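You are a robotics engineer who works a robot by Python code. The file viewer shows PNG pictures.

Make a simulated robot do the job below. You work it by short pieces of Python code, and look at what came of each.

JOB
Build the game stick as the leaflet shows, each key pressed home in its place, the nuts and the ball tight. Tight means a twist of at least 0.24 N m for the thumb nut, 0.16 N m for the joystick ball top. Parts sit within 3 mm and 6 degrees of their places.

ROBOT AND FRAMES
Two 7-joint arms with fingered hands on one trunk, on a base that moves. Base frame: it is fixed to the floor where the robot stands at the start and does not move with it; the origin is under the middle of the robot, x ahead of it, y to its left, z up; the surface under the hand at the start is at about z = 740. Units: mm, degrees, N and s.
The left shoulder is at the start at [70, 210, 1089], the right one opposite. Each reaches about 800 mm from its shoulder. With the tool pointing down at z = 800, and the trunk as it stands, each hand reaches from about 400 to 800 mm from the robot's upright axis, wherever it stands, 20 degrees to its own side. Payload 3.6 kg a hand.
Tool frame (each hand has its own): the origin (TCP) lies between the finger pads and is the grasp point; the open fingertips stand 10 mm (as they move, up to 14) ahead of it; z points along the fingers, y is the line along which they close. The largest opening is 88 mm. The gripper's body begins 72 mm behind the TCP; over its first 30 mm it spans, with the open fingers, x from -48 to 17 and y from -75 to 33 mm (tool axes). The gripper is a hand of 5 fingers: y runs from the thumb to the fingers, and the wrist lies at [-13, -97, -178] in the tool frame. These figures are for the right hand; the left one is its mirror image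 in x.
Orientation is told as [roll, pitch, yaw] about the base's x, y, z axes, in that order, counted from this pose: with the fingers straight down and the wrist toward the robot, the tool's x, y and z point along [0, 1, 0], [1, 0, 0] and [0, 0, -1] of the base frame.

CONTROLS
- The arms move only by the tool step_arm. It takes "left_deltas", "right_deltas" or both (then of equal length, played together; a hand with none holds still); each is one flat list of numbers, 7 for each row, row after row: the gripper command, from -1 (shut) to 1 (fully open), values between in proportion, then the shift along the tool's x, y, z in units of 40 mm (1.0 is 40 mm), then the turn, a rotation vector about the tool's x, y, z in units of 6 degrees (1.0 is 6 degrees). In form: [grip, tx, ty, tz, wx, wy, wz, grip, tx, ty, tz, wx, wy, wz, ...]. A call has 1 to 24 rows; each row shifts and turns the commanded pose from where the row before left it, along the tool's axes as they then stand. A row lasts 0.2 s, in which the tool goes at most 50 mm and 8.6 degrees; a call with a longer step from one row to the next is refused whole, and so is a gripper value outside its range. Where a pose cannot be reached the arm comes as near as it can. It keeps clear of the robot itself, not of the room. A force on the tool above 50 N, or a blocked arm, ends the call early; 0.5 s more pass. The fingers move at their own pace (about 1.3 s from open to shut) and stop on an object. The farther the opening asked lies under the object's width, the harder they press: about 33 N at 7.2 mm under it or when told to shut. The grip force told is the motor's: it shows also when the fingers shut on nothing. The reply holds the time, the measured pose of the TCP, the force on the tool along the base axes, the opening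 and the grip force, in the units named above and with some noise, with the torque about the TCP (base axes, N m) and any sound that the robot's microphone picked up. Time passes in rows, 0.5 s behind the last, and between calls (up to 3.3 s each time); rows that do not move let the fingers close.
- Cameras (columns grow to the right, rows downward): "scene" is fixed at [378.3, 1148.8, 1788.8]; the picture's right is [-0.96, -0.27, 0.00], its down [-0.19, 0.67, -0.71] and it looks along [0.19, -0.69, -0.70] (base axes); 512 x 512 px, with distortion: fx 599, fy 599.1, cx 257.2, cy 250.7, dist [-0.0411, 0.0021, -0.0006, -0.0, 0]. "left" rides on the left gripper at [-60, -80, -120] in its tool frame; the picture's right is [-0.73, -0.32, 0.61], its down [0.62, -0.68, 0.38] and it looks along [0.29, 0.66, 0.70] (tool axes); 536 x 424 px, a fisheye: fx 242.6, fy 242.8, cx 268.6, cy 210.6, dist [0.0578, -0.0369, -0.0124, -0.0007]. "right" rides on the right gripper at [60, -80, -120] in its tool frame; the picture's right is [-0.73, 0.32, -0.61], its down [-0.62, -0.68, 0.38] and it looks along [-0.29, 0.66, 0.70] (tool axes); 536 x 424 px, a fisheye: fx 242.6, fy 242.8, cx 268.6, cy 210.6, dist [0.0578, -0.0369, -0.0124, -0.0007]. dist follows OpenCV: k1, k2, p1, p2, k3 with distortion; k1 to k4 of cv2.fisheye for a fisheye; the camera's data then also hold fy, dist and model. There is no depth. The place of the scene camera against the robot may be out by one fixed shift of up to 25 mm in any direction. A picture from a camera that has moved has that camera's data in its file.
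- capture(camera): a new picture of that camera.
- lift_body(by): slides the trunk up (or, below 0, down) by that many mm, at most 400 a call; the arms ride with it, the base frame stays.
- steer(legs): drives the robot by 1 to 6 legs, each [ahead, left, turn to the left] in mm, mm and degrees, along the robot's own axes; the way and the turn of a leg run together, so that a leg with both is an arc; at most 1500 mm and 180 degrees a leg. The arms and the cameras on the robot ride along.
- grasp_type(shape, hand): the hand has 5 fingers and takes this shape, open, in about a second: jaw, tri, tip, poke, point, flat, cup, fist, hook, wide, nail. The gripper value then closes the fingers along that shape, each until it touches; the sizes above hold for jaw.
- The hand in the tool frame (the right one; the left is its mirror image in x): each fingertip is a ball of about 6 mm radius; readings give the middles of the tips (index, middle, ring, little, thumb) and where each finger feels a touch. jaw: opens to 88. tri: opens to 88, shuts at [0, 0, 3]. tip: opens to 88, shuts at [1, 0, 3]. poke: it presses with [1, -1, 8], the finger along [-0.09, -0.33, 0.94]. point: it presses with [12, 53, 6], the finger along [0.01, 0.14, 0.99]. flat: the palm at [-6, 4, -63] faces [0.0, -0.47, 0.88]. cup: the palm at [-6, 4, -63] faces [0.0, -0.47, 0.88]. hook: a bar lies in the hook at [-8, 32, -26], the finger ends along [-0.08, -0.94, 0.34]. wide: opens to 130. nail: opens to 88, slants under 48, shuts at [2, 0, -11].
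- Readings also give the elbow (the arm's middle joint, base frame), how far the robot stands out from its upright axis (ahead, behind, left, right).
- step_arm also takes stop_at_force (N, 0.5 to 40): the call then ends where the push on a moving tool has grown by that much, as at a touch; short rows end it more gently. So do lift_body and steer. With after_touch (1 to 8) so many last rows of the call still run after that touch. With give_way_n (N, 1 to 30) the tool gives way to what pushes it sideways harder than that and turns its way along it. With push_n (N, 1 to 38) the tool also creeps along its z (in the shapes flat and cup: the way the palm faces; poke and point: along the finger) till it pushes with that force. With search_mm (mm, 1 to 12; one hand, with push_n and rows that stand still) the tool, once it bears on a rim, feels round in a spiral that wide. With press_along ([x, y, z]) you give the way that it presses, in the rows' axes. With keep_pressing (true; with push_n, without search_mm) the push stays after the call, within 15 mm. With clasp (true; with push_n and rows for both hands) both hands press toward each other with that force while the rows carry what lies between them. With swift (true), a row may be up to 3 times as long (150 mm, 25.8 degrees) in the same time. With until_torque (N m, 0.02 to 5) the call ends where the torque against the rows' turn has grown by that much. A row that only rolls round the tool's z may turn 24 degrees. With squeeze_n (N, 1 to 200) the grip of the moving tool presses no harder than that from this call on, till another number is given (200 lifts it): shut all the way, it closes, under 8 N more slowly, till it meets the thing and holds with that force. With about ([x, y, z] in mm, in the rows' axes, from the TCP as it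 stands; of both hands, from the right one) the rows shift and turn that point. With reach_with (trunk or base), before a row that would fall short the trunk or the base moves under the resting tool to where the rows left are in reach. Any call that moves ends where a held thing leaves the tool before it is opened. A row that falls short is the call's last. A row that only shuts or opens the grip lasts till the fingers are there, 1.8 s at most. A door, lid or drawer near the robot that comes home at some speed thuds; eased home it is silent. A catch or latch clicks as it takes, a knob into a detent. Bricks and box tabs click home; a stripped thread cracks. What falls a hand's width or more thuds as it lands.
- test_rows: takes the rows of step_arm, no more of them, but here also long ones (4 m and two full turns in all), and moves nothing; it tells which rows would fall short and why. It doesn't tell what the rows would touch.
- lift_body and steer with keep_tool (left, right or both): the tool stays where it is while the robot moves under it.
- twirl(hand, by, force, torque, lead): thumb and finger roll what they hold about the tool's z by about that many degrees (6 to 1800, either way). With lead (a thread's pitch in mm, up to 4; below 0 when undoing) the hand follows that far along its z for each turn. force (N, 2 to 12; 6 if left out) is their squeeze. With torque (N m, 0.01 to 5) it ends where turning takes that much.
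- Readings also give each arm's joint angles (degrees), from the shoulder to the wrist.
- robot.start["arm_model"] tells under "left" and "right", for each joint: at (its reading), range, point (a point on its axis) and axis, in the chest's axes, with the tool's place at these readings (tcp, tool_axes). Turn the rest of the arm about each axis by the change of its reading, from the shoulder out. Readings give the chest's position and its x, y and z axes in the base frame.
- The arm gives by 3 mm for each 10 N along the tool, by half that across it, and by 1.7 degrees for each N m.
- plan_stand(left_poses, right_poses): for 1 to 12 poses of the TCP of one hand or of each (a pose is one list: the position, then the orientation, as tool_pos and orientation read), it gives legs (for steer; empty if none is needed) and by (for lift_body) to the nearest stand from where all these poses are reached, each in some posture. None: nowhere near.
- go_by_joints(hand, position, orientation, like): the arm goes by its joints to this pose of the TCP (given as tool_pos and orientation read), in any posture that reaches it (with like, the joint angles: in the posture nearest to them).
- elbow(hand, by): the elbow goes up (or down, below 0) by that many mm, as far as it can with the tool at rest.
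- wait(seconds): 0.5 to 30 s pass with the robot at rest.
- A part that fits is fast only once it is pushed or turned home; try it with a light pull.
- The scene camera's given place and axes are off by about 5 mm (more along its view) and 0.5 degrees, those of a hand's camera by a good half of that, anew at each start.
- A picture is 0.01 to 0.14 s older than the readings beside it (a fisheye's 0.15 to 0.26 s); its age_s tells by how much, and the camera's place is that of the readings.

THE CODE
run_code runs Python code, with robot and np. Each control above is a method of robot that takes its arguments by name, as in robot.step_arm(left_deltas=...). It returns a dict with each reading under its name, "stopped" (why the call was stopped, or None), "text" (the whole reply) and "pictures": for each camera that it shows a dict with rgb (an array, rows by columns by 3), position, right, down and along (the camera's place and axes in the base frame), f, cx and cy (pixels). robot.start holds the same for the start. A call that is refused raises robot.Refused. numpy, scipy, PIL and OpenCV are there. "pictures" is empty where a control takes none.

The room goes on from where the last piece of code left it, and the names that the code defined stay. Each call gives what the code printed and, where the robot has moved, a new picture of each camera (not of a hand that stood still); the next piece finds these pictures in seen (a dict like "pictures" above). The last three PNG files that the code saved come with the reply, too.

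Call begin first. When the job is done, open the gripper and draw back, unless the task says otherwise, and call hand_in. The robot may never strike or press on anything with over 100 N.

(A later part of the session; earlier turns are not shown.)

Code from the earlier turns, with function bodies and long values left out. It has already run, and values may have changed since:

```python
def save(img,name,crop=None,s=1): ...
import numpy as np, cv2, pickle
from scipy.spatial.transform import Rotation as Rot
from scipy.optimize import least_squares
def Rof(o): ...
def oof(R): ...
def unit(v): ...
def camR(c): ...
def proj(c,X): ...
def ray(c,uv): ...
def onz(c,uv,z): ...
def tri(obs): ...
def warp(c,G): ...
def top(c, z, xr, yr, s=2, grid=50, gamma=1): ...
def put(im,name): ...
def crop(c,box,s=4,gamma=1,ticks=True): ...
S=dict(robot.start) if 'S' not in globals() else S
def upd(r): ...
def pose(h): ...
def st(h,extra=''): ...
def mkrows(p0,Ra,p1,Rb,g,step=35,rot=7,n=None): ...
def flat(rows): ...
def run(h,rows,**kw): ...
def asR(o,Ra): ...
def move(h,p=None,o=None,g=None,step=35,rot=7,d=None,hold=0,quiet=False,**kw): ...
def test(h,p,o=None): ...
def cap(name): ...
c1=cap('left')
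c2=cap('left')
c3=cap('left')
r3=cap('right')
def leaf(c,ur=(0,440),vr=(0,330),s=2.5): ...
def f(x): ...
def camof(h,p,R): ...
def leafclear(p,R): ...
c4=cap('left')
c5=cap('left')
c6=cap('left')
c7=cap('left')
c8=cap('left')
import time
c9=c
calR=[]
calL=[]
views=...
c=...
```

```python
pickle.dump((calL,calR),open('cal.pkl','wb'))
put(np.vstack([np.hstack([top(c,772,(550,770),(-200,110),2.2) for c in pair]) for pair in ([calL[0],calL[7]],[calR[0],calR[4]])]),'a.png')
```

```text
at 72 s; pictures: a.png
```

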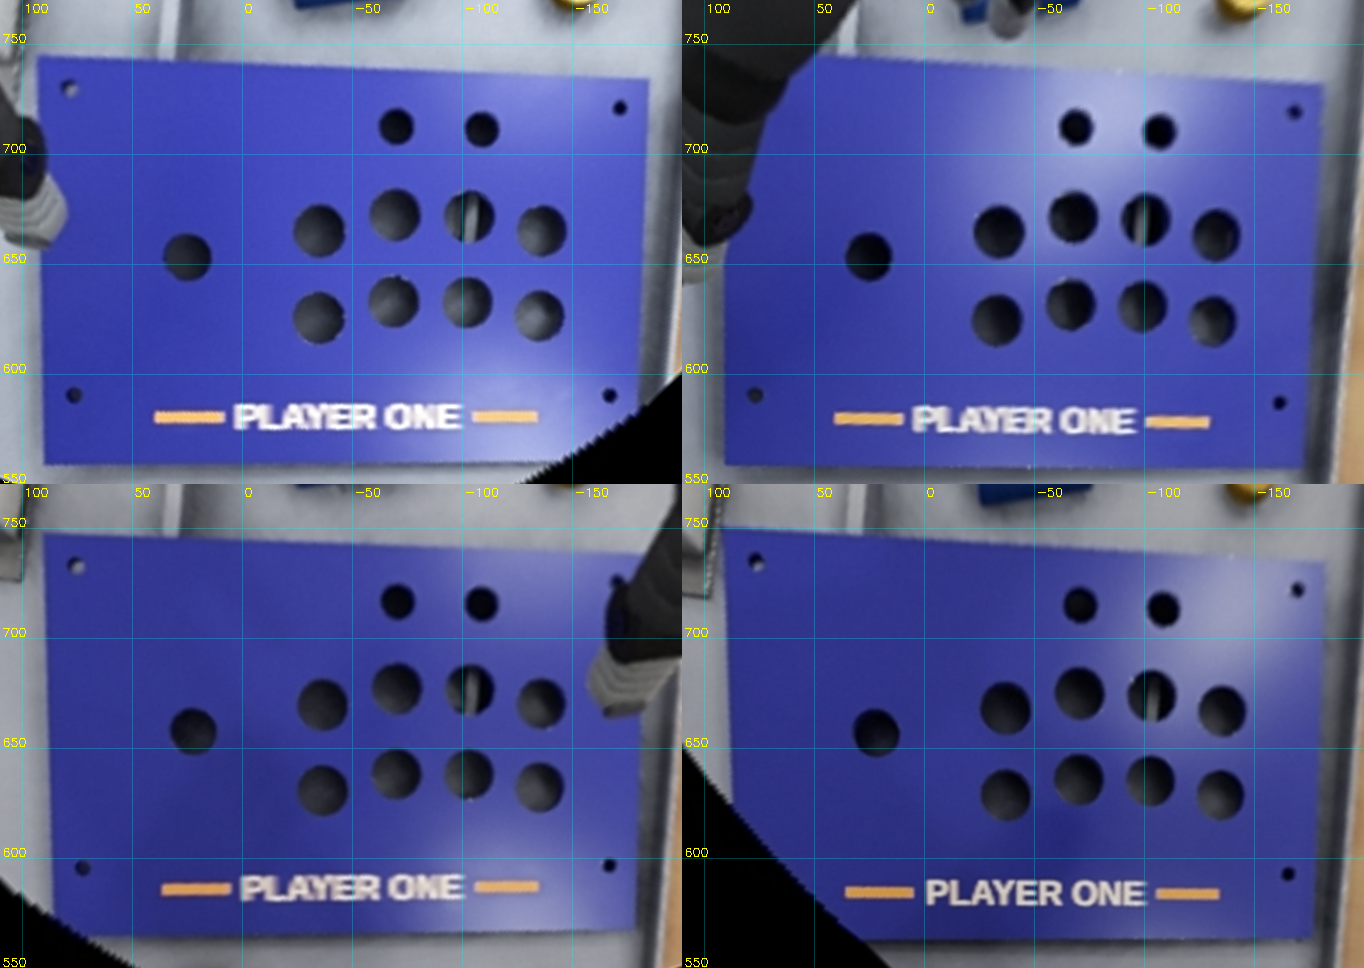

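```python
lib4=r'''
from scipy.ndimage import map_coordinates
def samp(c,X,ch=None):
    uv=proj(c,X); im=c['rgb'].astype(np.float32)
    if ch is not None: im=ch(im); return map_coordinates(im,[uv[...,1],uv[...,0]],order=1,mode='nearest')
    return np.stack([map_coordinates(im[...,k],[uv[...,1],uv[...,0]],order=1,mode='nearest') for k in range(3)],-1)
def circfit(Q,w=None):
    c0=Q.mean(0)
    s=least_squares(lambda x:np.hypot(*(Q-x[:2]).T)-x[2],[c0[0],c0[1],np.hypot(*(Q-c0).T).mean()],loss='soft_l1',f_scale=0.3)
    return s.x,s.fun
def holefit(c,C,r,ex=(1,0,0),ey=(0,1,0),ch=lambda im:im[...,2],w=4,its=3):
    C=np.array(C,float);ex=np.array(ex,float);ey=np.array(ey,float)
    a=np.linspace(0,2*np.pi,48,endpoint=False)
    for it in range(its):
        rr=np.arange(max(r-w,0.2),r+w,0.1)
        X=C+(np.cos(a)[:,None]*rr)[...,None]*ex+(np.sin(a)[:,None]*rr)[...,None]*ey
        V=samp(c,X,ch); Q=[]
        for k in range(len(a)):
            v=V[k]; hi=v[-10:].mean(); lo=v.min()
            if hi-lo<25: continue
            th=(hi+lo)/2; j=np.where(v<th)[0]
            if len(j)==0 or j[-1]>=len(v)-3: continue
            j=j[-1]; t=rr[j]+0.1*(th-v[j])/(v[j+1]-v[j]); Q.append([t*np.cos(a[k]),t*np.sin(a[k])])
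        if len(Q)<12: return None
        x,res=circfit(np.array(Q)); C=C+x[0]*ex+x[1]*ey; w=max(2.5,w*0.7)
    return C,x[2],np.std(res),len(Q)
'''
open('lib4.py','w').write(lib4); exec(lib4)
H0={'J':(654,25,10.5),'t1':(666,-35,11.5),'t2':(673,-69,11.5),'t3':(672,-103,11.5),'t4':(666,-136,11.5),'b1':(626,-35,11.5),'b2':(633,-69,11.5),'b3':(633,-102,11.5),'b4':(627,-135,11.5),'s1':(713,-70,8),'s2':(712,-109,8),'cBL':(731,78,3.5),'cBR':(722,-171,3.5),'cFL':(592,76,3.5),'cFR':(592,-166,3.5)}
H={k:np.array([v[0],v[1],772.]) for k,v in H0.items()}
def corr(c,x):
    c=dict(c); M=camR(c); c['position']=c['position']+M.T@x[:3]
    M=Rot.from_rotvec(np.radians(x[3:6])).as_matrix()@M; c['right'],c['down'],c['along']=M; return c
CAL={'left':np.zeros(6),'right':np.zeros(6)}
allv=calL+calR
def findobs(ex=(1,0,0),ey=(0,1,0),w=6):
    obs=[]
    for i,c in enumerate(allv):
        cc=corr(c,CAL[c['name']])
        for k in H:
            uv=proj(cc,H[k])
            if not(12<uv[0]<524 and 12<uv[1]<412): continue
            f=holefit(cc,H[k],H0[k][2],ex,ey,w=w)
            if f is None or f[3]<44 or f[2]>0.45 or abs(f[1]-H0[k][2])>1.5: continue
            obs.append((i,k,proj(cc,f[0]),f[1]))
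    return obs
keys=list(H)
def solve(obs):
    def f(x):
        cs=[corr(c,x[:6] if c['name']=='left' else x[6:12]) for c in allv]
        X=x[15:].reshape(-1,3)
        return np.concatenate([proj(cs[i],X[keys.index(k)]+(x[12:15] if allv[i]['name']=='right' else 0))-uv for i,k,uv,_ in obs]+[x[12:15]*0.02])
    s=least_squares(f,np.r_[CAL['left'],CAL['right'],0,0,0,np.array([H[k] for k in keys]).ravel()],loss='soft_l1',f_scale=0.3)
    return s
obs=findobs(); print(len(obs)); s=solve(obs); print(s.x[:15],np.std(s.fun))
CAL={'left':s.x[:6],'right':s.x[6:12]}; H=dict(zip(keys,s.x[15:].reshape(-1,3)))
X=np.array(list(H.values())); u,sv,vt=np.linalg.svd(X-X.mean(0)); n=vt[2]*np.sign(vt[2,2]); ex=unit(np.cross([0,1,0],n)); ey=np.cross(n,ex)
obs=findobs(ex,ey,3.5); print(len(obs)); s=solve(obs); print(s.x[:15],np.std(s.fun))
print(np.sqrt(np.diag(np.linalg.inv(s.jac.T@s.jac)))[:15]*np.std(s.fun))
CAL={'left':s.x[:6],'right':s.x[6:12]}; H=dict(zip(keys,s.x[15:].reshape(-1,3)))
for k in H: print(k,H[k],np.mean([o[3] for o in obs if o[1]==k]).round(2),len([o for o in obs if o[1]==k]))
res=s.fun[:-3].reshape(-1,2)
for i in range(len(allv)): 
    m=[j for j,o in enumerate(obs) if o[0]==i]; print(i,len(m),res[m].mean(0),res[m].std(0))
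print(n)
```

```text
188
[ 1.17 -0.84  3.13  0.41  0.13  0.4   0.01  2.89 -5.24 -0.07 -0.1   0.18 -0.86 -1.71  1.31] 0.4733089024355595
197
[ 1.42 -0.89  2.99  0.4   0.18  0.4  -0.17  2.67 -5.33 -0.05 -0.14  0.21 -0.84 -1.58  1.27] 0.46328722646584164
[0.85 0.94 0.61 0.13 0.16 0.11 1.18 1.02 0.76 0.17 0.22 0.11 0.48 0.55 0.91]
J [654.28  24.64 768.16] 10.58 15
t1 [667.67 -35.41 764.64] 11.79 14
t2 [675.9  -70.51 762.56] 11.76 14
t3 [ 676.02 -105.54  760.03] 11.78 14
t4 [ 670.2  -140.69  757.13] 11.78 13
b1 [627.42 -35.52 762.11] 11.83 16
b2 [635.62 -70.53 760.12] 11.8 16
b3 [ 635.9  -105.64  757.61] 11.8 14
b4 [ 629.95 -140.81  754.87] 11.81 14
s1 [716.16 -70.43 765.11] 7.94 15
s2 [ 716.27 -110.6   762.17] 7.89 15
cBL [727.13  75.38 778.74] 2.94 6
cBR [ 728.66 -176.77  757.99] 3.12 11
cFL [590.7   75.58 769.03] 3.27 11
cFR [ 591.93 -176.78  750.23] 3.14 9
0 13 [ 0.21 -0.08] [0.07 0.11]
1 14 [-0.2   0.33] [0.11 0.11]
2 13 [0.33 1.18] [0.09 0.11]
3 14 [-0.09 -0.08] [0.14 0.16]
4 11 [0.36 0.1 ] [0.12 0.07]
5 14 [-0.45  0.07] [0.09 0.12]
6 12 [-1.5  -0.37] [0.2  0.13]
7 14 [ 0.28 -0.24] [0.07 0.05]
8 14 [ 0.02 -0.13] [0.22 0.16]
9 13 [-0.09 -0.22] [0.16 0.13]
10 10 [-0.45 -0.05] [0.28 0.19]
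11 10 [0.72 0.04] [0.15 0.18]
12 12 [-0.76  0.15] [0.1  0.11]
13 14 [0.12 0.27] [0.08 0.08]
14 10 [ 0.14 -0.66] [0.11 0.07]
15 9 [0.1  0.06] [0.12 0.1 ]
[-0.06 -0.07  1.  ]
at 72 s; pictures: none, as the robot has not moved
```

```python
def pnp(c,pts,uvs):
    s=least_squares(lambda x:(proj(corr(c,x),pts)-uvs).ravel(),np.zeros(6)); return corr(c,s.x),s
for i,c in enumerate(allv):
    oo=[o for o in obs if o[0]==i]
    cc=corr(c,CAL[c['name']])
    cp,sp=pnp(cc,np.array([H[o[1]] for o in oo]),np.array([o[2] for o in oo]))
    sx=-1 if c['name']=='left' else 1
    dR=Rot.from_matrix(camR(cp).T@camR(cc)).as_rotvec()
    print(i,c['name'],'pnp-cam',cp['position']-cc['position'],np.degrees(dR),'| tool-cam',c['tp']+c['tR']@np.array([60*sx,-80,-120])-c['position'],np.std(sp.fun).round(2))
def fromtool(c):
    n=camof(c['name'],c['tp'],c['tR']); n['rgb']=c['rgb']; n['name']=c['name']; return n
keep=allv; allv=[fromtool(c) for c in keep]; s2=solve(obs); print(s2.x[:15],np.std(s2.fun)); allv=keep
```

```text
0 left pnp-cam [-1.05 -1.09  0.23] [ 0.16 -0.18  0.06] | tool-cam [-1.72 -0.5  -0.63] 0.04
1 left pnp-cam [ 0.48 -0.   -0.03] [ 0.09  0.05 -0.04] | tool-cam [-0.75 -1.16  0.4 ] 0.06
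2 left pnp-cam [-0.79  0.51  0.15] [-0.17  0.1   0.05] | tool-cam [-2.41 -0.77 -0.45] 0.09
3 left pnp-cam [-0.89 -0.18  0.42] [ 0.06 -0.18 -0.03] | tool-cam [-1.46  0.12  0.08] 0.06
4 left pnp-cam [-0.4  -1.1   0.74] [0.22 0.05 0.07] | tool-cam [-0.65 -1.02  2.05] 0.07
5 left pnp-cam [0.61 0.21 0.04] [ 0.05  0.06 -0.02] | tool-cam [ 0.47  0.38 -0.35] 0.05
6 left pnp-cam [0.07 1.   1.  ] [ 0.04 -0.23 -0.02] | tool-cam [ 1.05 -1.11  1.93] 0.05
7 left pnp-cam [-0.16  0.09 -0.07] [-0.07  0.02 -0.04] | tool-cam [-0.71 -0.49 -0.33] 0.05
8 left pnp-cam [-0.18  0.42 -0.5 ] [-0.04 -0.1   0.09] | tool-cam [ 0.62  0.45 -0.59] 0.11
9 right pnp-cam [ 0.25  0.56 -0.19] [ 0.25 -0.1   0.03] | tool-cam [-0.81  1.92 -0.43] 0.04
10 right pnp-cam [ 1.51  1.93 -2.97] [-0.07  0.13 -0.02] | tool-cam [ 1.31  2.79 -1.53] 0.06
11 right pnp-cam [ 1.34 -0.13 -1.01] [0.17 0.05 0.12] | tool-cam [ 0.42  0.8  -0.77] 0.03
12 right pnp-cam [ 0.82  1.62 -1.47] [ 0.1   0.13 -0.  ] | tool-cam [-0.63  3.19 -0.14] 0.08
13 right pnp-cam [ 0.92  0.84 -0.96] [ 0.12  0.05 -0.04] | tool-cam [ 0.27  1.07 -0.16] 0.04
14 right pnp-cam [ 1.94  0.59 -0.47] [0.25 0.11 0.1 ] | tool-cam [0.74 2.22 0.63] 0.04
15 right pnp-cam [ 1.38  1.96 -1.12] [-0.07  0.11 -0.07] | tool-cam [0.35 1.71 1.04] 0.03
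[-0.85 -4.09  1.18  0.7   0.26  0.37  3.6   2.95 -5.74 -0.53  0.13 -0.06  0.48 -0.4  -0.21] 0.4165033914527716
at 72 s; pictures: none, as the robot has not moved
```

```python
def T4(R,p):
    T=np.eye(4);T[:3,:3]=R;T[:3,3]=p;return T
def Tx(x): return T4(Rot.from_rotvec(np.radians(x[3:6])).as_matrix(),x[:3])
def xT(T): return np.r_[T[:3,3],np.degrees(Rot.from_matrix(T[:3,:3]).as_rotvec())]
inv=np.linalg.inv
def camT(c): return T4(camR(c).T,c['position'])
def withT(c,T):
    c=dict(c);c['position']=T[:3,3].copy();c['right'],c['down'],c['along']=T[:3,:3].T;return c
def toolT(c): return T4(c['tR'],c['tp'])
def meanT(Ts): return T4(Rot.from_matrix(np.array([T[:3,:3] for T in Ts])).mean().as_matrix(),np.mean([T[:3,3] for T in Ts],0))
XG={'left':meanT([inv(toolT(c))@camT(c) for c in calL+[c1,c2,c3,c4,c5,c6,c7,c8,c9]]),'right':meanT([inv(toolT(c))@camT(c) for c in calR+[r3]])}
def toolmean(c,w=0.5):
    A=toolT(c);B=camT(c)@inv(XG[c['name']]); return A@Tx(xT(inv(A)@B)*w)
n=len(allv)
byv=[[o for o in obs if o[0]==i] for i in range(n)]
def fBA(x,scale=True):
    XT={'left':XG['left']@Tx(x[:6]),'right':XG['right']@Tx(x[6:12])}
    X=x[18:63].reshape(-1,3); out=[x[12:15]/2,x[15:18]/0.15]
    for i,c in enumerate(allv):
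        d=x[63+6*i:69+6*i]; T=toolmean(c)@Tx(d)
        if c['name']=='right':
            O=T4(np.eye(3),[650,-50,760]); T=O@Tx(x[12:18])@inv(O)@T
        cc=withT(c,T@XT[c['name']])
        out+=[((proj(cc,X[[keys.index(o[1]) for o in byv[i]]])-np.array([o[2] for o in byv[i]]))/0.12).ravel(),d[:3]/0.5,d[3:]/0.1]
    return np.concatenate(out)
x0=np.r_[CAL['left'][:3],-CAL['left'][3:],CAL['right'][:3],-CAL['right'][3:],np.zeros(6),np.array([H[k] for k in keys]).ravel(),np.zeros(6*n)]
sb=least_squares(fBA,x0,loss='soft_l1'); x=sb.x
print(x[:18]); print(np.sqrt(np.diag(inv(sb.jac.T@sb.jac)))[:18]); print(x[63:].reshape(-1,6).std(0))
XT={'left':XG['left']@Tx(x[:6]),'right':XG['right']@Tx(x[6:12])}
print(XT['left'][:3,3],XT['right'][:3,3])
HB=dict(zip(keys,x[18:63].reshape(-1,3)))
X=np.array(list(HB.values())); u,sv,vt=np.linalg.svd(X-X.mean(0)); pn=vt[2]*np.sign(vt[2,2])
pv=unit(sum(HB['t%d'%i]-HB['b%d'%i] for i in (1,2,3,4))); pv=unit(pv-pn*(pv@pn)); pu=np.cross(pv,pn)
pc=sum(HB[k] for k in ('cBL','cBR','cFL','cFR'))/4
for k in HB: print(k,np.array([pu,pv,pn])@(HB[k]-pc))
print(pc,pu,pv,pn)
```

```text
[ 0.55 -1.79  1.15 -0.45 -0.23 -0.29  0.38  2.45 -5.83  0.15  0.03 -0.06  0.15  0.53 -0.24 -0.02  0.11 -0.03]
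[1.07 1.02 1.07 0.13 0.14 0.14 1.23 1.17 0.99 0.16 0.15 0.15 0.9  0.95 1.44 0.13 0.15 0.14]
[0.31 0.14 0.45 0.03 0.04 0.05]
[ -60.64  -77.72 -118.88] [  57.96  -85.39 -123.51]
J [-75.55  -4.91  -1.18]
t1 [-15.3    8.02  -0.95]
t2 [19.88 16.07 -0.83]
t3 [55.   16.04 -0.51]
t4 [90.29  9.98 -0.44]
b1 [-15.33 -32.17  -0.91]
b2 [ 19.82 -24.16  -0.74]
b3 [ 55.05 -24.17  -0.5 ]
b4 [ 90.34 -30.32  -0.27]
s1 [19.87 56.29 -0.67]
s2 [60.07 56.21 -0.5 ]
cBL [-126.4    68.43    0.43]
cBR [126.55  68.32  -0.41]
cFL [-126.74  -68.09   -0.13]
cFR [126.58 -68.66   0.11]
[659.12 -50.95 765.67] [ 0.01 -1.   -0.08] [1.   0.   0.06] [-0.06 -0.08  0.99]
at 72 s; pictures: none, as the robot has not moved
```

```python
PL={'J':(-75,-5),'t1':(-15,8),'t2':(20,16),'t3':(55,16),'t4':(90,10),'b1':(-15,-32),'b2':(20,-24),'b3':(55,-24),'b4':(90,-30),'s1':(20,56),'s2':(60,56),'cBL':(-126,68),'cBR':(126,68),'cFL':(-126,-68),'cFR':(126,-68)}
def fBA2(x):
    X=x[18:63].reshape(-1,3); ex=[]
    for a,b in (('t1','t4'),('b1','b4'),('J','b4'),('J','s2'),('s1','b2'),('s2','b1')):
        ex.append((np.linalg.norm(X[keys.index(a)]-X[keys.index(b)])-np.linalg.norm(np.subtract(PL[a],PL[b])))/0.05)
    return np.r_[fBA(x),ex]
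sb=least_squares(fBA2,sb.x,loss='soft_l1'); x=sb.x
print(x[:18]); print(np.sqrt(np.diag(inv(sb.jac.T@sb.jac)))[:12]); print(x[63:].reshape(-1,6).std(0))
XT={'left':XG['left']@Tx(x[:6]),'right':XG['right']@Tx(x[6:12])}
print(XT['left'][:3,3],XT['right'][:3,3])
HB=dict(zip(keys,x[18:63].reshape(-1,3)))
def fix(c):
    if c['name']=='scene': return c
    T=toolmean(c); d=withT(c,T@XT[c['name']]); d['T']=T; d['raw']=c; return d
def intool(c): return withT(c,XT[c['name']])
def draw(im,c,X,box,s,col=(0,255,0),closed=False,pts=False):
    uv=(proj(c,np.array(X,float))-np.array(box[:2])+0.5)*s
    if pts:
        for p in uv.reshape(-1,2): cv2.drawMarker(im,(int(round(p[0])),int(round(p[1]))),col,cv2.MARKER_CROSS,9,1)
    else: cv2.polylines(im,[np.round(uv*16).astype(np.int32)],closed,col,1,cv2.LINE_AA,4)
def sphere(c,C,r):
    d=unit(C-c['position']);a=unit(np.cross(d,[0.3,0.1,1]));b=np.cross(d,a);t=np.linspace(0,2*np.pi,40)
    return C+r*(np.cos(t)[:,None]*a+np.sin(t)[:,None]*b)
def tipsview(c,box,s=6,gamma=0.7):
    im=crop(c,box,s,gamma); ct=intool(c)
    for t in c['tips']: draw(im,ct,sphere(ct,t,6),box,s)
    draw(im,ct,[[0,0,0]],box,s,(255,0,0),pts=True)
    return im
put(tipsview(calL[3],(190,160,350,360),5),'a.png'); put(tipsview(calR[2],(190,160,350,360),5),'b.png')
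```

```text
[-0.11 -2.05  1.64 -0.45 -0.23 -0.31  1.02  1.92 -5.38  0.14  0.05 -0.05  0.02  1.06 -0.37 -0.03  0.11 -0.  ]
[0.92 0.96 0.98 0.13 0.13 0.14 1.04 1.07 0.87 0.16 0.15 0.15]
[0.32 0.16 0.44 0.03 0.04 0.05]
[ -60.18  -77.01 -119.05] [  57.7   -84.52 -123.79]
at 72 s; pictures: a.png, b.png
```

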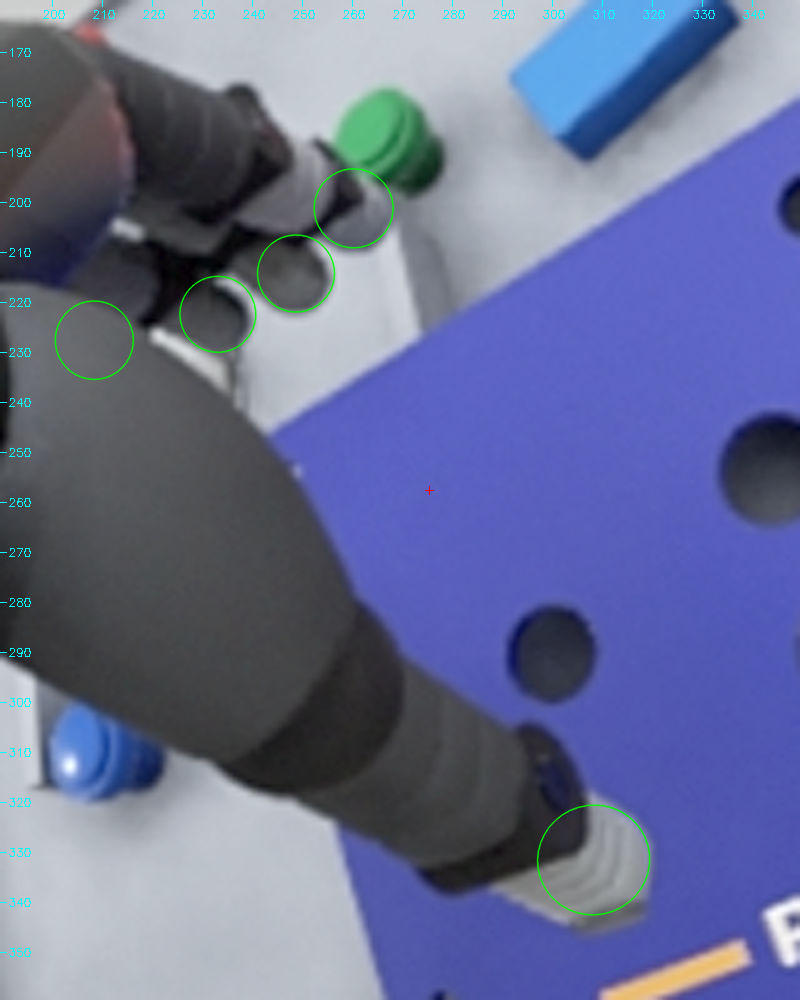

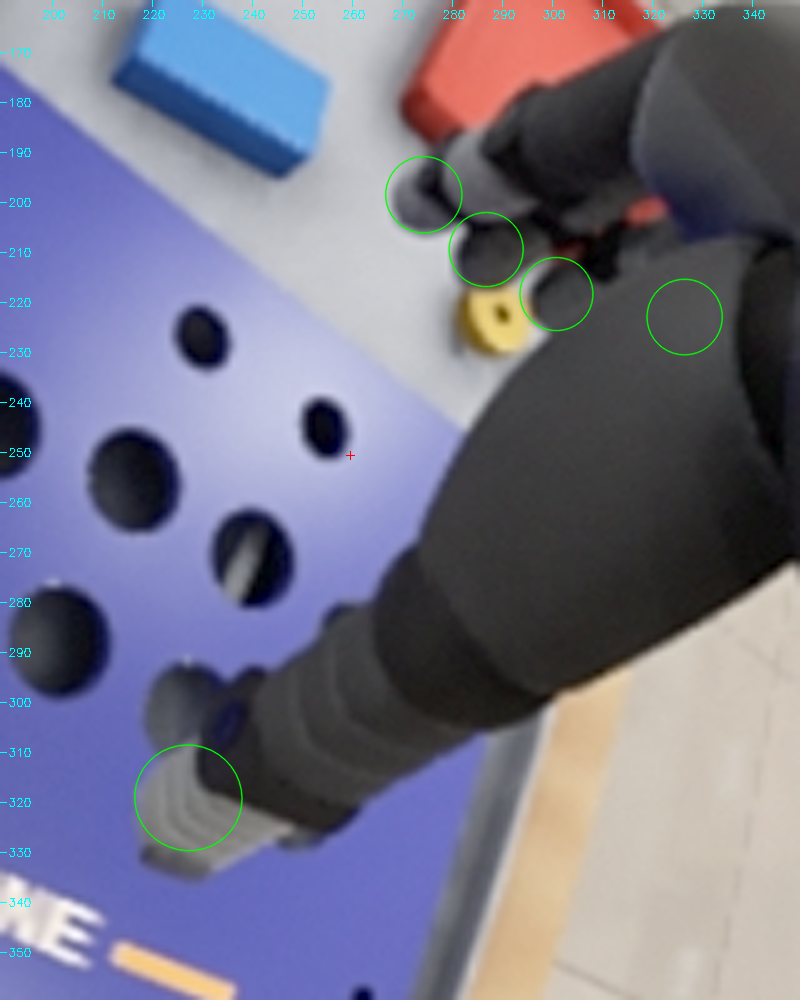

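```python
lib5=r'''
from scipy.ndimage import gaussian_filter1d
def seg(a,b,n=8,m=0.12):
    a=np.array(a,float);b=np.array(b,float);t=np.linspace(m,1-m,n)[:,None]
    return np.stack([a+(b-a)*t,np.tile(unit(b-a),(n,1))],1)
def arc(C,r,a0=0,a1=360,n=24,ex=(1,0,0),ey=(0,1,0)):
    ex=np.array(ex,float);ey=np.array(ey,float)
    t=np.radians(np.linspace(a0,a1,n,endpoint=(a1-a0)<360))[:,None]
    return np.stack([np.array(C,float)+r*(np.cos(t)*ex+np.sin(t)*ey),-np.sin(t)*ex+np.cos(t)*ey],1)
def xf(T,E): return np.stack([E[:,0]@T[:3,:3].T+T[:3,3],E[:,1]@T[:3,:3].T],1)
def Tz(x,y,z,yaw): return T4(Rot.from_euler('z',yaw,degrees=True).as_matrix(),[x,y,z])
def edgesearch(c,E,w,gamma=0.7,ch=None,sign=0):
    uv=proj(c,E[:,0]); t=proj(c,E[:,0]+0.2*E[:,1])-uv; t/=np.linalg.norm(t,axis=1,keepdims=True)+1e-9
    nn=np.stack([t[:,1],-t[:,0]],1); ds=np.arange(-w-1.5,w+1.51,0.25)
    im=255*(c['rgb'].astype(np.float32)/255)**gamma
    if ch is not None: im=ch(im)[...,None]
    V=0
    for o in (-0.7,0,0.7):
        Q=uv[:,None]+ds[None,:,None]*nn[:,None]+o*t[:,None]
        V=V+np.stack([map_coordinates(im[...,k],[Q[...,1],Q[...,0]],order=1,mode='nearest') for k in range(im.shape[2])],-1)/3
    g=gaussian_filter1d(V,2,axis=1,order=1)*4
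    g=np.linalg.norm(g,axis=2) if sign==0 else np.maximum(sign*g.sum(2),0)
    gw=g*np.exp(-0.5*(ds/(1.2*w))**2); gw[:,np.abs(ds)>w]=0
    ismax=np.zeros_like(g,bool); ismax[:,1:-1]=(g[:,1:-1]>=g[:,:-2])&(g[:,1:-1]>=g[:,2:])
    gw=gw*ismax; j=np.clip(gw.argmax(1),1,len(ds)-2); i=np.arange(len(j))
    a,b,cc=g[i,j-1],g[i,j],g[i,j+1]; off=np.clip(0.5*(a-cc)/(a-2*b+cc-1e-9),-1,1)
    d=ds[j]+0.25*off; s=gw[i,j]
    ok=(uv[:,0]>3)&(uv[:,0]<c['rgb'].shape[1]-4)&(uv[:,1]>3)&(uv[:,1]<c['rgb'].shape[0]-4)
    return uv+d[:,None]*nn,nn,s*ok
def fitmodel(cams,model,x0,ws=(4,2.5,1.5,1.2),prior=None,smin=4,smax=15,vis=None,gamma=0.7,ch=None,sign=0):
    x=np.array(x0,float); x0=x.copy()
    for w in ws:
        data=[]
        for c in cams:
            E=model(x,c); q,nn,s=edgesearch(c,E,w,gamma,ch,sign); wt=np.clip(s/smax,0,1)*(s>smin)
            if vis is not None: wt=wt*vis(c,E,x)
            data.append((q,nn,wt))
        def f(y):
            out=[((proj(c,model(y,c)[:,0])-q)*nn).sum(1)*wt for c,(q,nn,wt) in zip(cams,data)]
            if prior is not None: out.append((y-x0)/np.array(prior,float)*0.5)
            return np.concatenate(out)
        s=least_squares(f,x,loss='cauchy',f_scale=max(0.35,w/4),x_scale=1.0,diff_step=None); x=s.x
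    wt=np.concatenate([d[2] for d in data]); r=s.fun[:len(wt)][wt>0]/wt[wt>0]
    return x,dict(n=int((wt>0).sum()),N=len(wt),med=round(float(np.median(np.abs(r))),2) if len(r) else None)
def boxaround(c,X,half):
    uv=proj(c,np.array(X,float)); u=int(np.clip(uv[0],half,c['rgb'].shape[1]-half)); v=int(np.clip(uv[1],half,c['rgb'].shape[0]-half))
    return (u-half,v-half,u+half,v+half)
def overlay(c,X,E=None,half=40,s=6,gamma=0.7,pts=None):
    b=boxaround(c,X,half); im=crop(c,b,s,gamma)
    if E is not None:
        uv=(proj(c,E[:,0])-np.array(b[:2])+0.5)*s
        for p in uv: cv2.circle(im,(int(round(p[0]*16)),int(round(p[1]*16))),18,(255,0,255),-1,cv2.LINE_AA,4)
    if pts is not None: draw(im,c,pts,b,s,(0,255,0),pts=True)
    return im
def tile(ims,n=3):
    ims=list(ims)
    h=max(i.shape[0] for i in ims);w=max(i.shape[1] for i in ims)
    ims=[np.pad(i,((0,h-i.shape[0]),(0,w-i.shape[1]),(0,0))) for i in ims]
    n=min(n,len(ims))
    while len(ims)%n: ims.append(np.zeros_like(ims[0]))
    return np.vstack([np.hstack(ims[i:i+n]) for i in range(0,len(ims),n)])
'''
open('lib5.py','w').write(lib5); exec(lib5)
FV=[]
for i,c in enumerate(allv):
    T=toolmean(c)@Tx(x[63+6*i:69+6*i])
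    if c['name']=='right':
        O=T4(np.eye(3),[650,-50,760]); T=O@Tx(x[12:18])@inv(O)@T
    d=withT(c,T@XT[c['name']]); d['T']=T; FV.append(d)
put(tile([top(FV[i],745,(720,1010),(-230,270),1.6,gamma=0.8) for i in (8,4,10,14)],2),'a.png')
put(tile([overlay(FV[i],[915,-10,750],half=40,s=6) for i in (8,2,4,10,15,14)],3),'b.png')
put(tile([overlay(FV[i],[780,140,770],half=50,s=5) for i in (9,10,11,12,13,14)],3),'c.png')
```

```text
at 72 s; pictures: a.png, b.png, c.png
```

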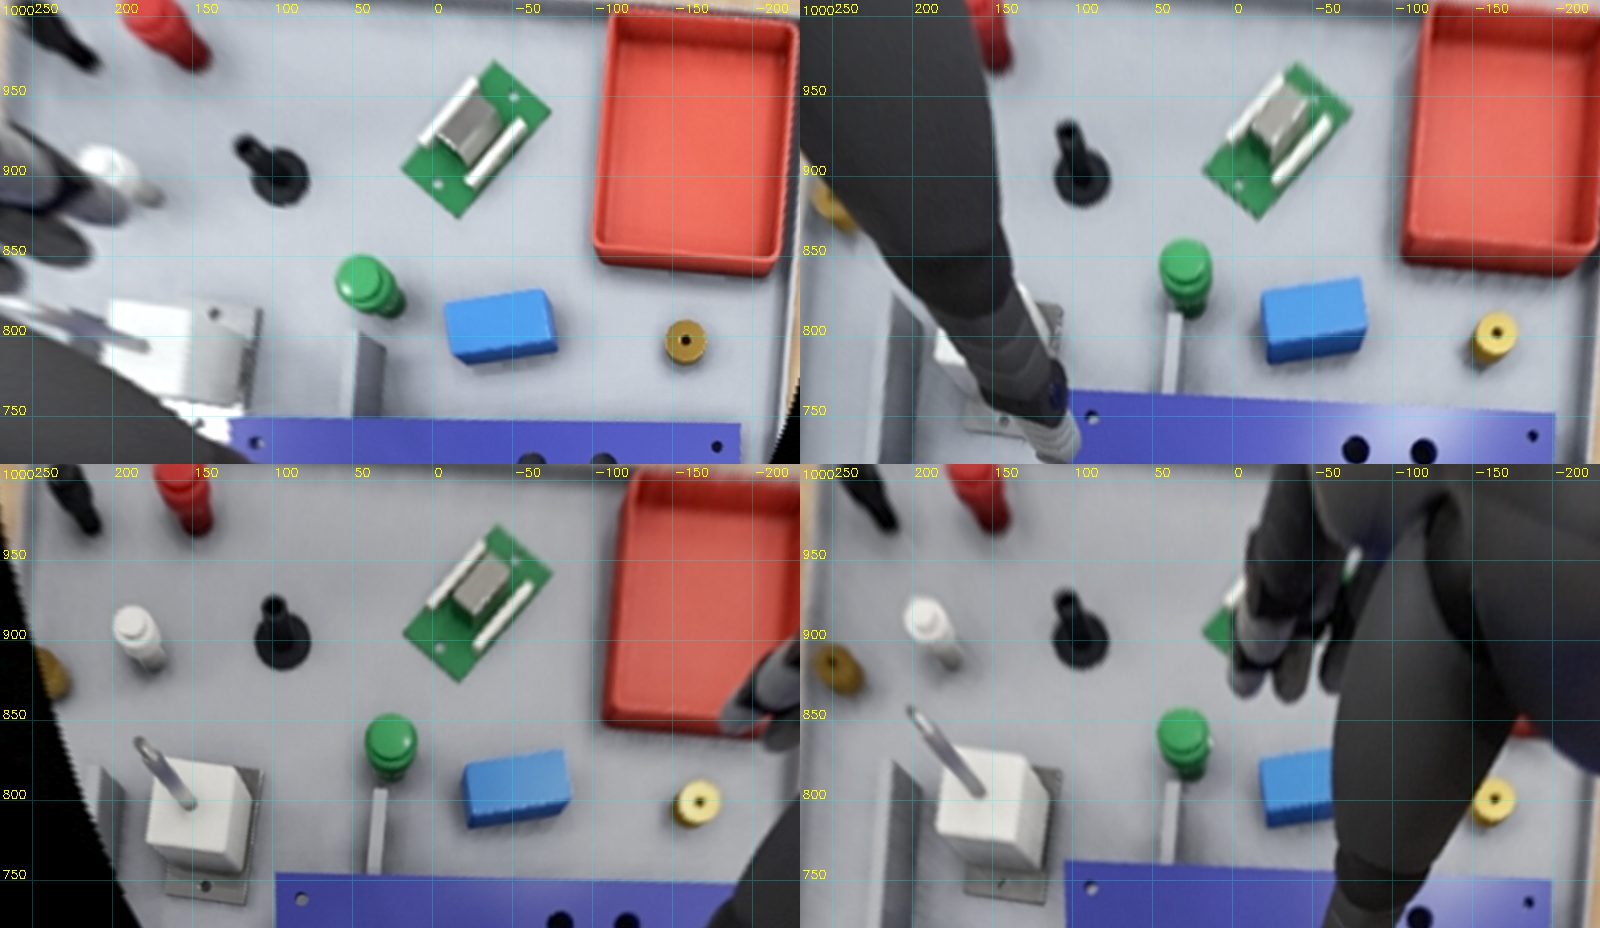

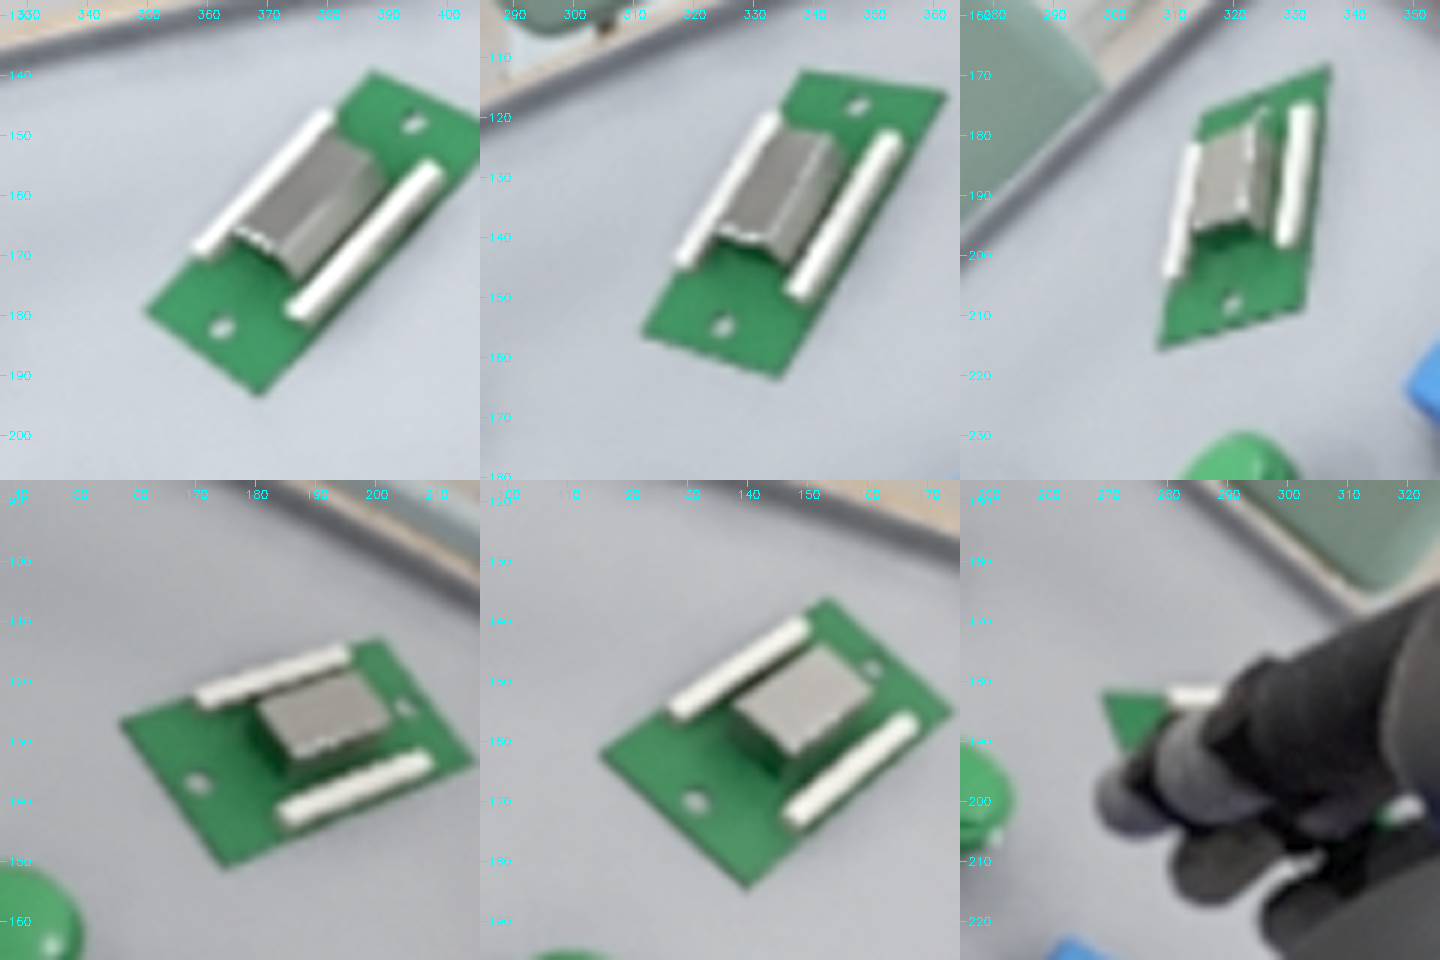

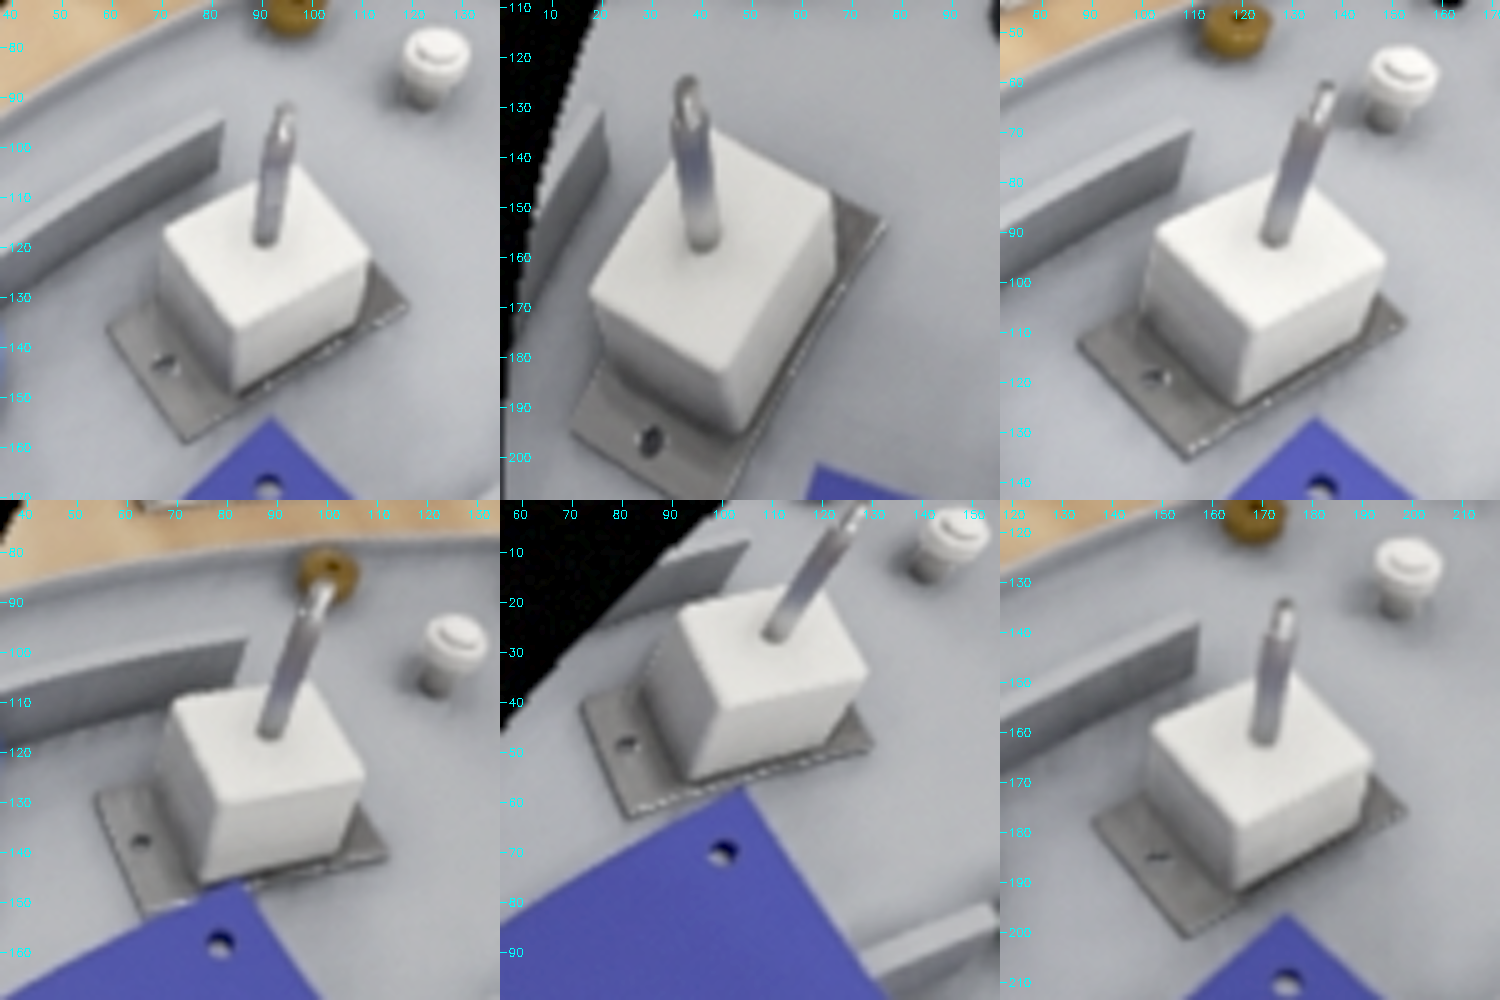

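```python
lib6=r'''
def boxE(lx,ly,z0,z1,n=8,cx=0,cy=0):
    # returns samples (N,2,3) and the two face normals of each (N,2,3)
    E=[];N=[];a,b=lx/2,ly/2
    for z,nz in ((z0,-1),(z1,1)):
        for s in (-1,1):
            E.append(seg([cx-a,cy+s*b,z],[cx+a,cy+s*b,z],n));N+=[[[0,s,0],[0,0,nz]]]*n
            E.append(seg([cx+s*a,cy-b,z],[cx+s*a,cy+b,z],n));N+=[[[s,0,0],[0,0,nz]]]*n
    if z1-z0>4 or True:
        for s in (-1,1):
            for t in (-1,1):
                E.append(seg([cx+s*a,cy+t*b,z0],[cx+s*a,cy+t*b,z1],3,0.25));N+=[[[s,0,0],[0,t,0]]]*3
    return np.concatenate(E),np.array(N,float)
def facevis(c,E,Nw,sil=False):
    d=c['position']-E[:,0]; d/=np.linalg.norm(d,axis=1,keepdims=True)
    a=(Nw[:,0]*d).sum(1);b=(Nw[:,1]*d).sum(1)
    if sil: return ((a>0)!=(b>0))*1.0
    return ((a>0)|(b>0))*1.0
def hidden(c,X,T,lo,hi):
    # is X hidden from c by the box lo..hi in frame T
    Ti=inv(T); o=Ti[:3,:3]@c['position']+Ti[:3,3]; Q=X@Ti[:3,:3].T+Ti[:3,3]; d=Q-o
    t0=(np.array(lo)-o)/d;t1=(np.array(hi)-o)/d
    tn=np.minimum(t0,t1).max(1);tf=np.maximum(t0,t1).min(1)
    return (tn<tf)&(tn<0.995)
'''
open('lib6.py','w').write(lib6); exec(lib6)
def batM(x,c): return xf(Tz(*x[:4]),boxE(x[4],x[5],0,x[6])[0])
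def batV(c,E,x): return facevis(c,E,boxE(1,1,0,1)[1]@Tz(*x[:4])[:3,:3].T)
cams=[FV[i] for i in (0,1,2,3,4,5,6,8,9,10,11,12,13,15)]
xb,info=fitmodel(cams,batM,[798,-47,743,9,26,58,17],ws=(5,3,2,1.5),vis=batV);print(xb,info)
put(tile([overlay(c,xb[:3],batM(xb,c)[batV(c,batM(xb,c),xb)>0],half=36,s=6) for c in cams[2:12:2]+cams[7:8]]),'a.png')
def brdM(x,c):
    E=np.concatenate([boxE(x[4],x[5],-1.6,0)[0][32:64],arc([x[6]/2,0,0],x[7],n=10),arc([-x[6]/2,0,0],x[7],n=10),boxE(x[8],x[9],0,x[10])[0][32:64]])
    return xf(Tz(*x[:4]),E)
def brdV(c,E,x):
    T=Tz(*x[:4]); v=~hidden(c,E[:,0],T,[-x[8]/2,-x[9]/2,0],[x[8]/2,x[9]/2,x[10]-.5])
    v&=~hidden(c,E[:,0],T,[-26,-21,0],[26,21,5]); return v*1.0
cams=[FV[i] for i in (0,1,2,3,4,5,6,8,9,10,11,12,13,15)]
xd,info=fitmodel(cams,brdM,[923,-27,745,-41,88,47,72,2.7,30,18,12],ws=(3,2,1.5),vis=brdV);print(xd,info)
put(tile([overlay(c,xd[:3],brdM(xd,c)[brdV(c,brdM(xd,c),xd)>0],half=36,s=6) for c in cams[2:12:2]+cams[7:8]]),'b.png')
def joyM(x,c):
    E=np.concatenate([boxE(x[4],x[5],-2,0)[0][32:64],arc([x[6]/2,0,0],x[7],n=10),arc([-x[6]/2,0,0],x[7],n=10),boxE(x[8],x[9],0,x[10])[0][32:]])
    return xf(Tz(*x[:4]),E)
def joyV(c,E,x):
    T=Tz(*x[:4]); v=~hidden(c,E[:,0],T,[-x[8]/2+.3,-x[9]/2+.3,0],[x[8]/2-.3,x[9]/2-.3,x[10]-.3]); return v*1.0
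cams=[FV[i] for i in (9,10,11,12,13,14)]
xj,info=fitmodel(cams,joyM,[778,136,746,-5,84,50,68,3,46,46,30],ws=(4,3,2,1.5),vis=joyV);print(xj,info)
put(tile([overlay(c,xj[:3]+[0,0,20],joyM(xj,c)[joyV(c,joyM(xj,c),xj)>0],half=48,s=5) for c in cams]),'c.png')
```

```text
[800.52 -48.11 746.06   8.91  30.63  58.51  16.61] {'n': 759, 'N': 1064, 'med': 0.16}
[921.91 -27.88 745.08 -41.04  90.46  48.3   71.82   2.85  35.31  19.63  12.31] {'n': 1092, 'N': 1176, 'med': 0.17}
[778.49 135.9  747.26  -8.25  86.24  39.61  66.89   3.24  47.71  43.92  31.98] {'n': 409, 'N': 576, 'med': 0.22}
at 72 s; pictures: a.png, b.png, c.png
```

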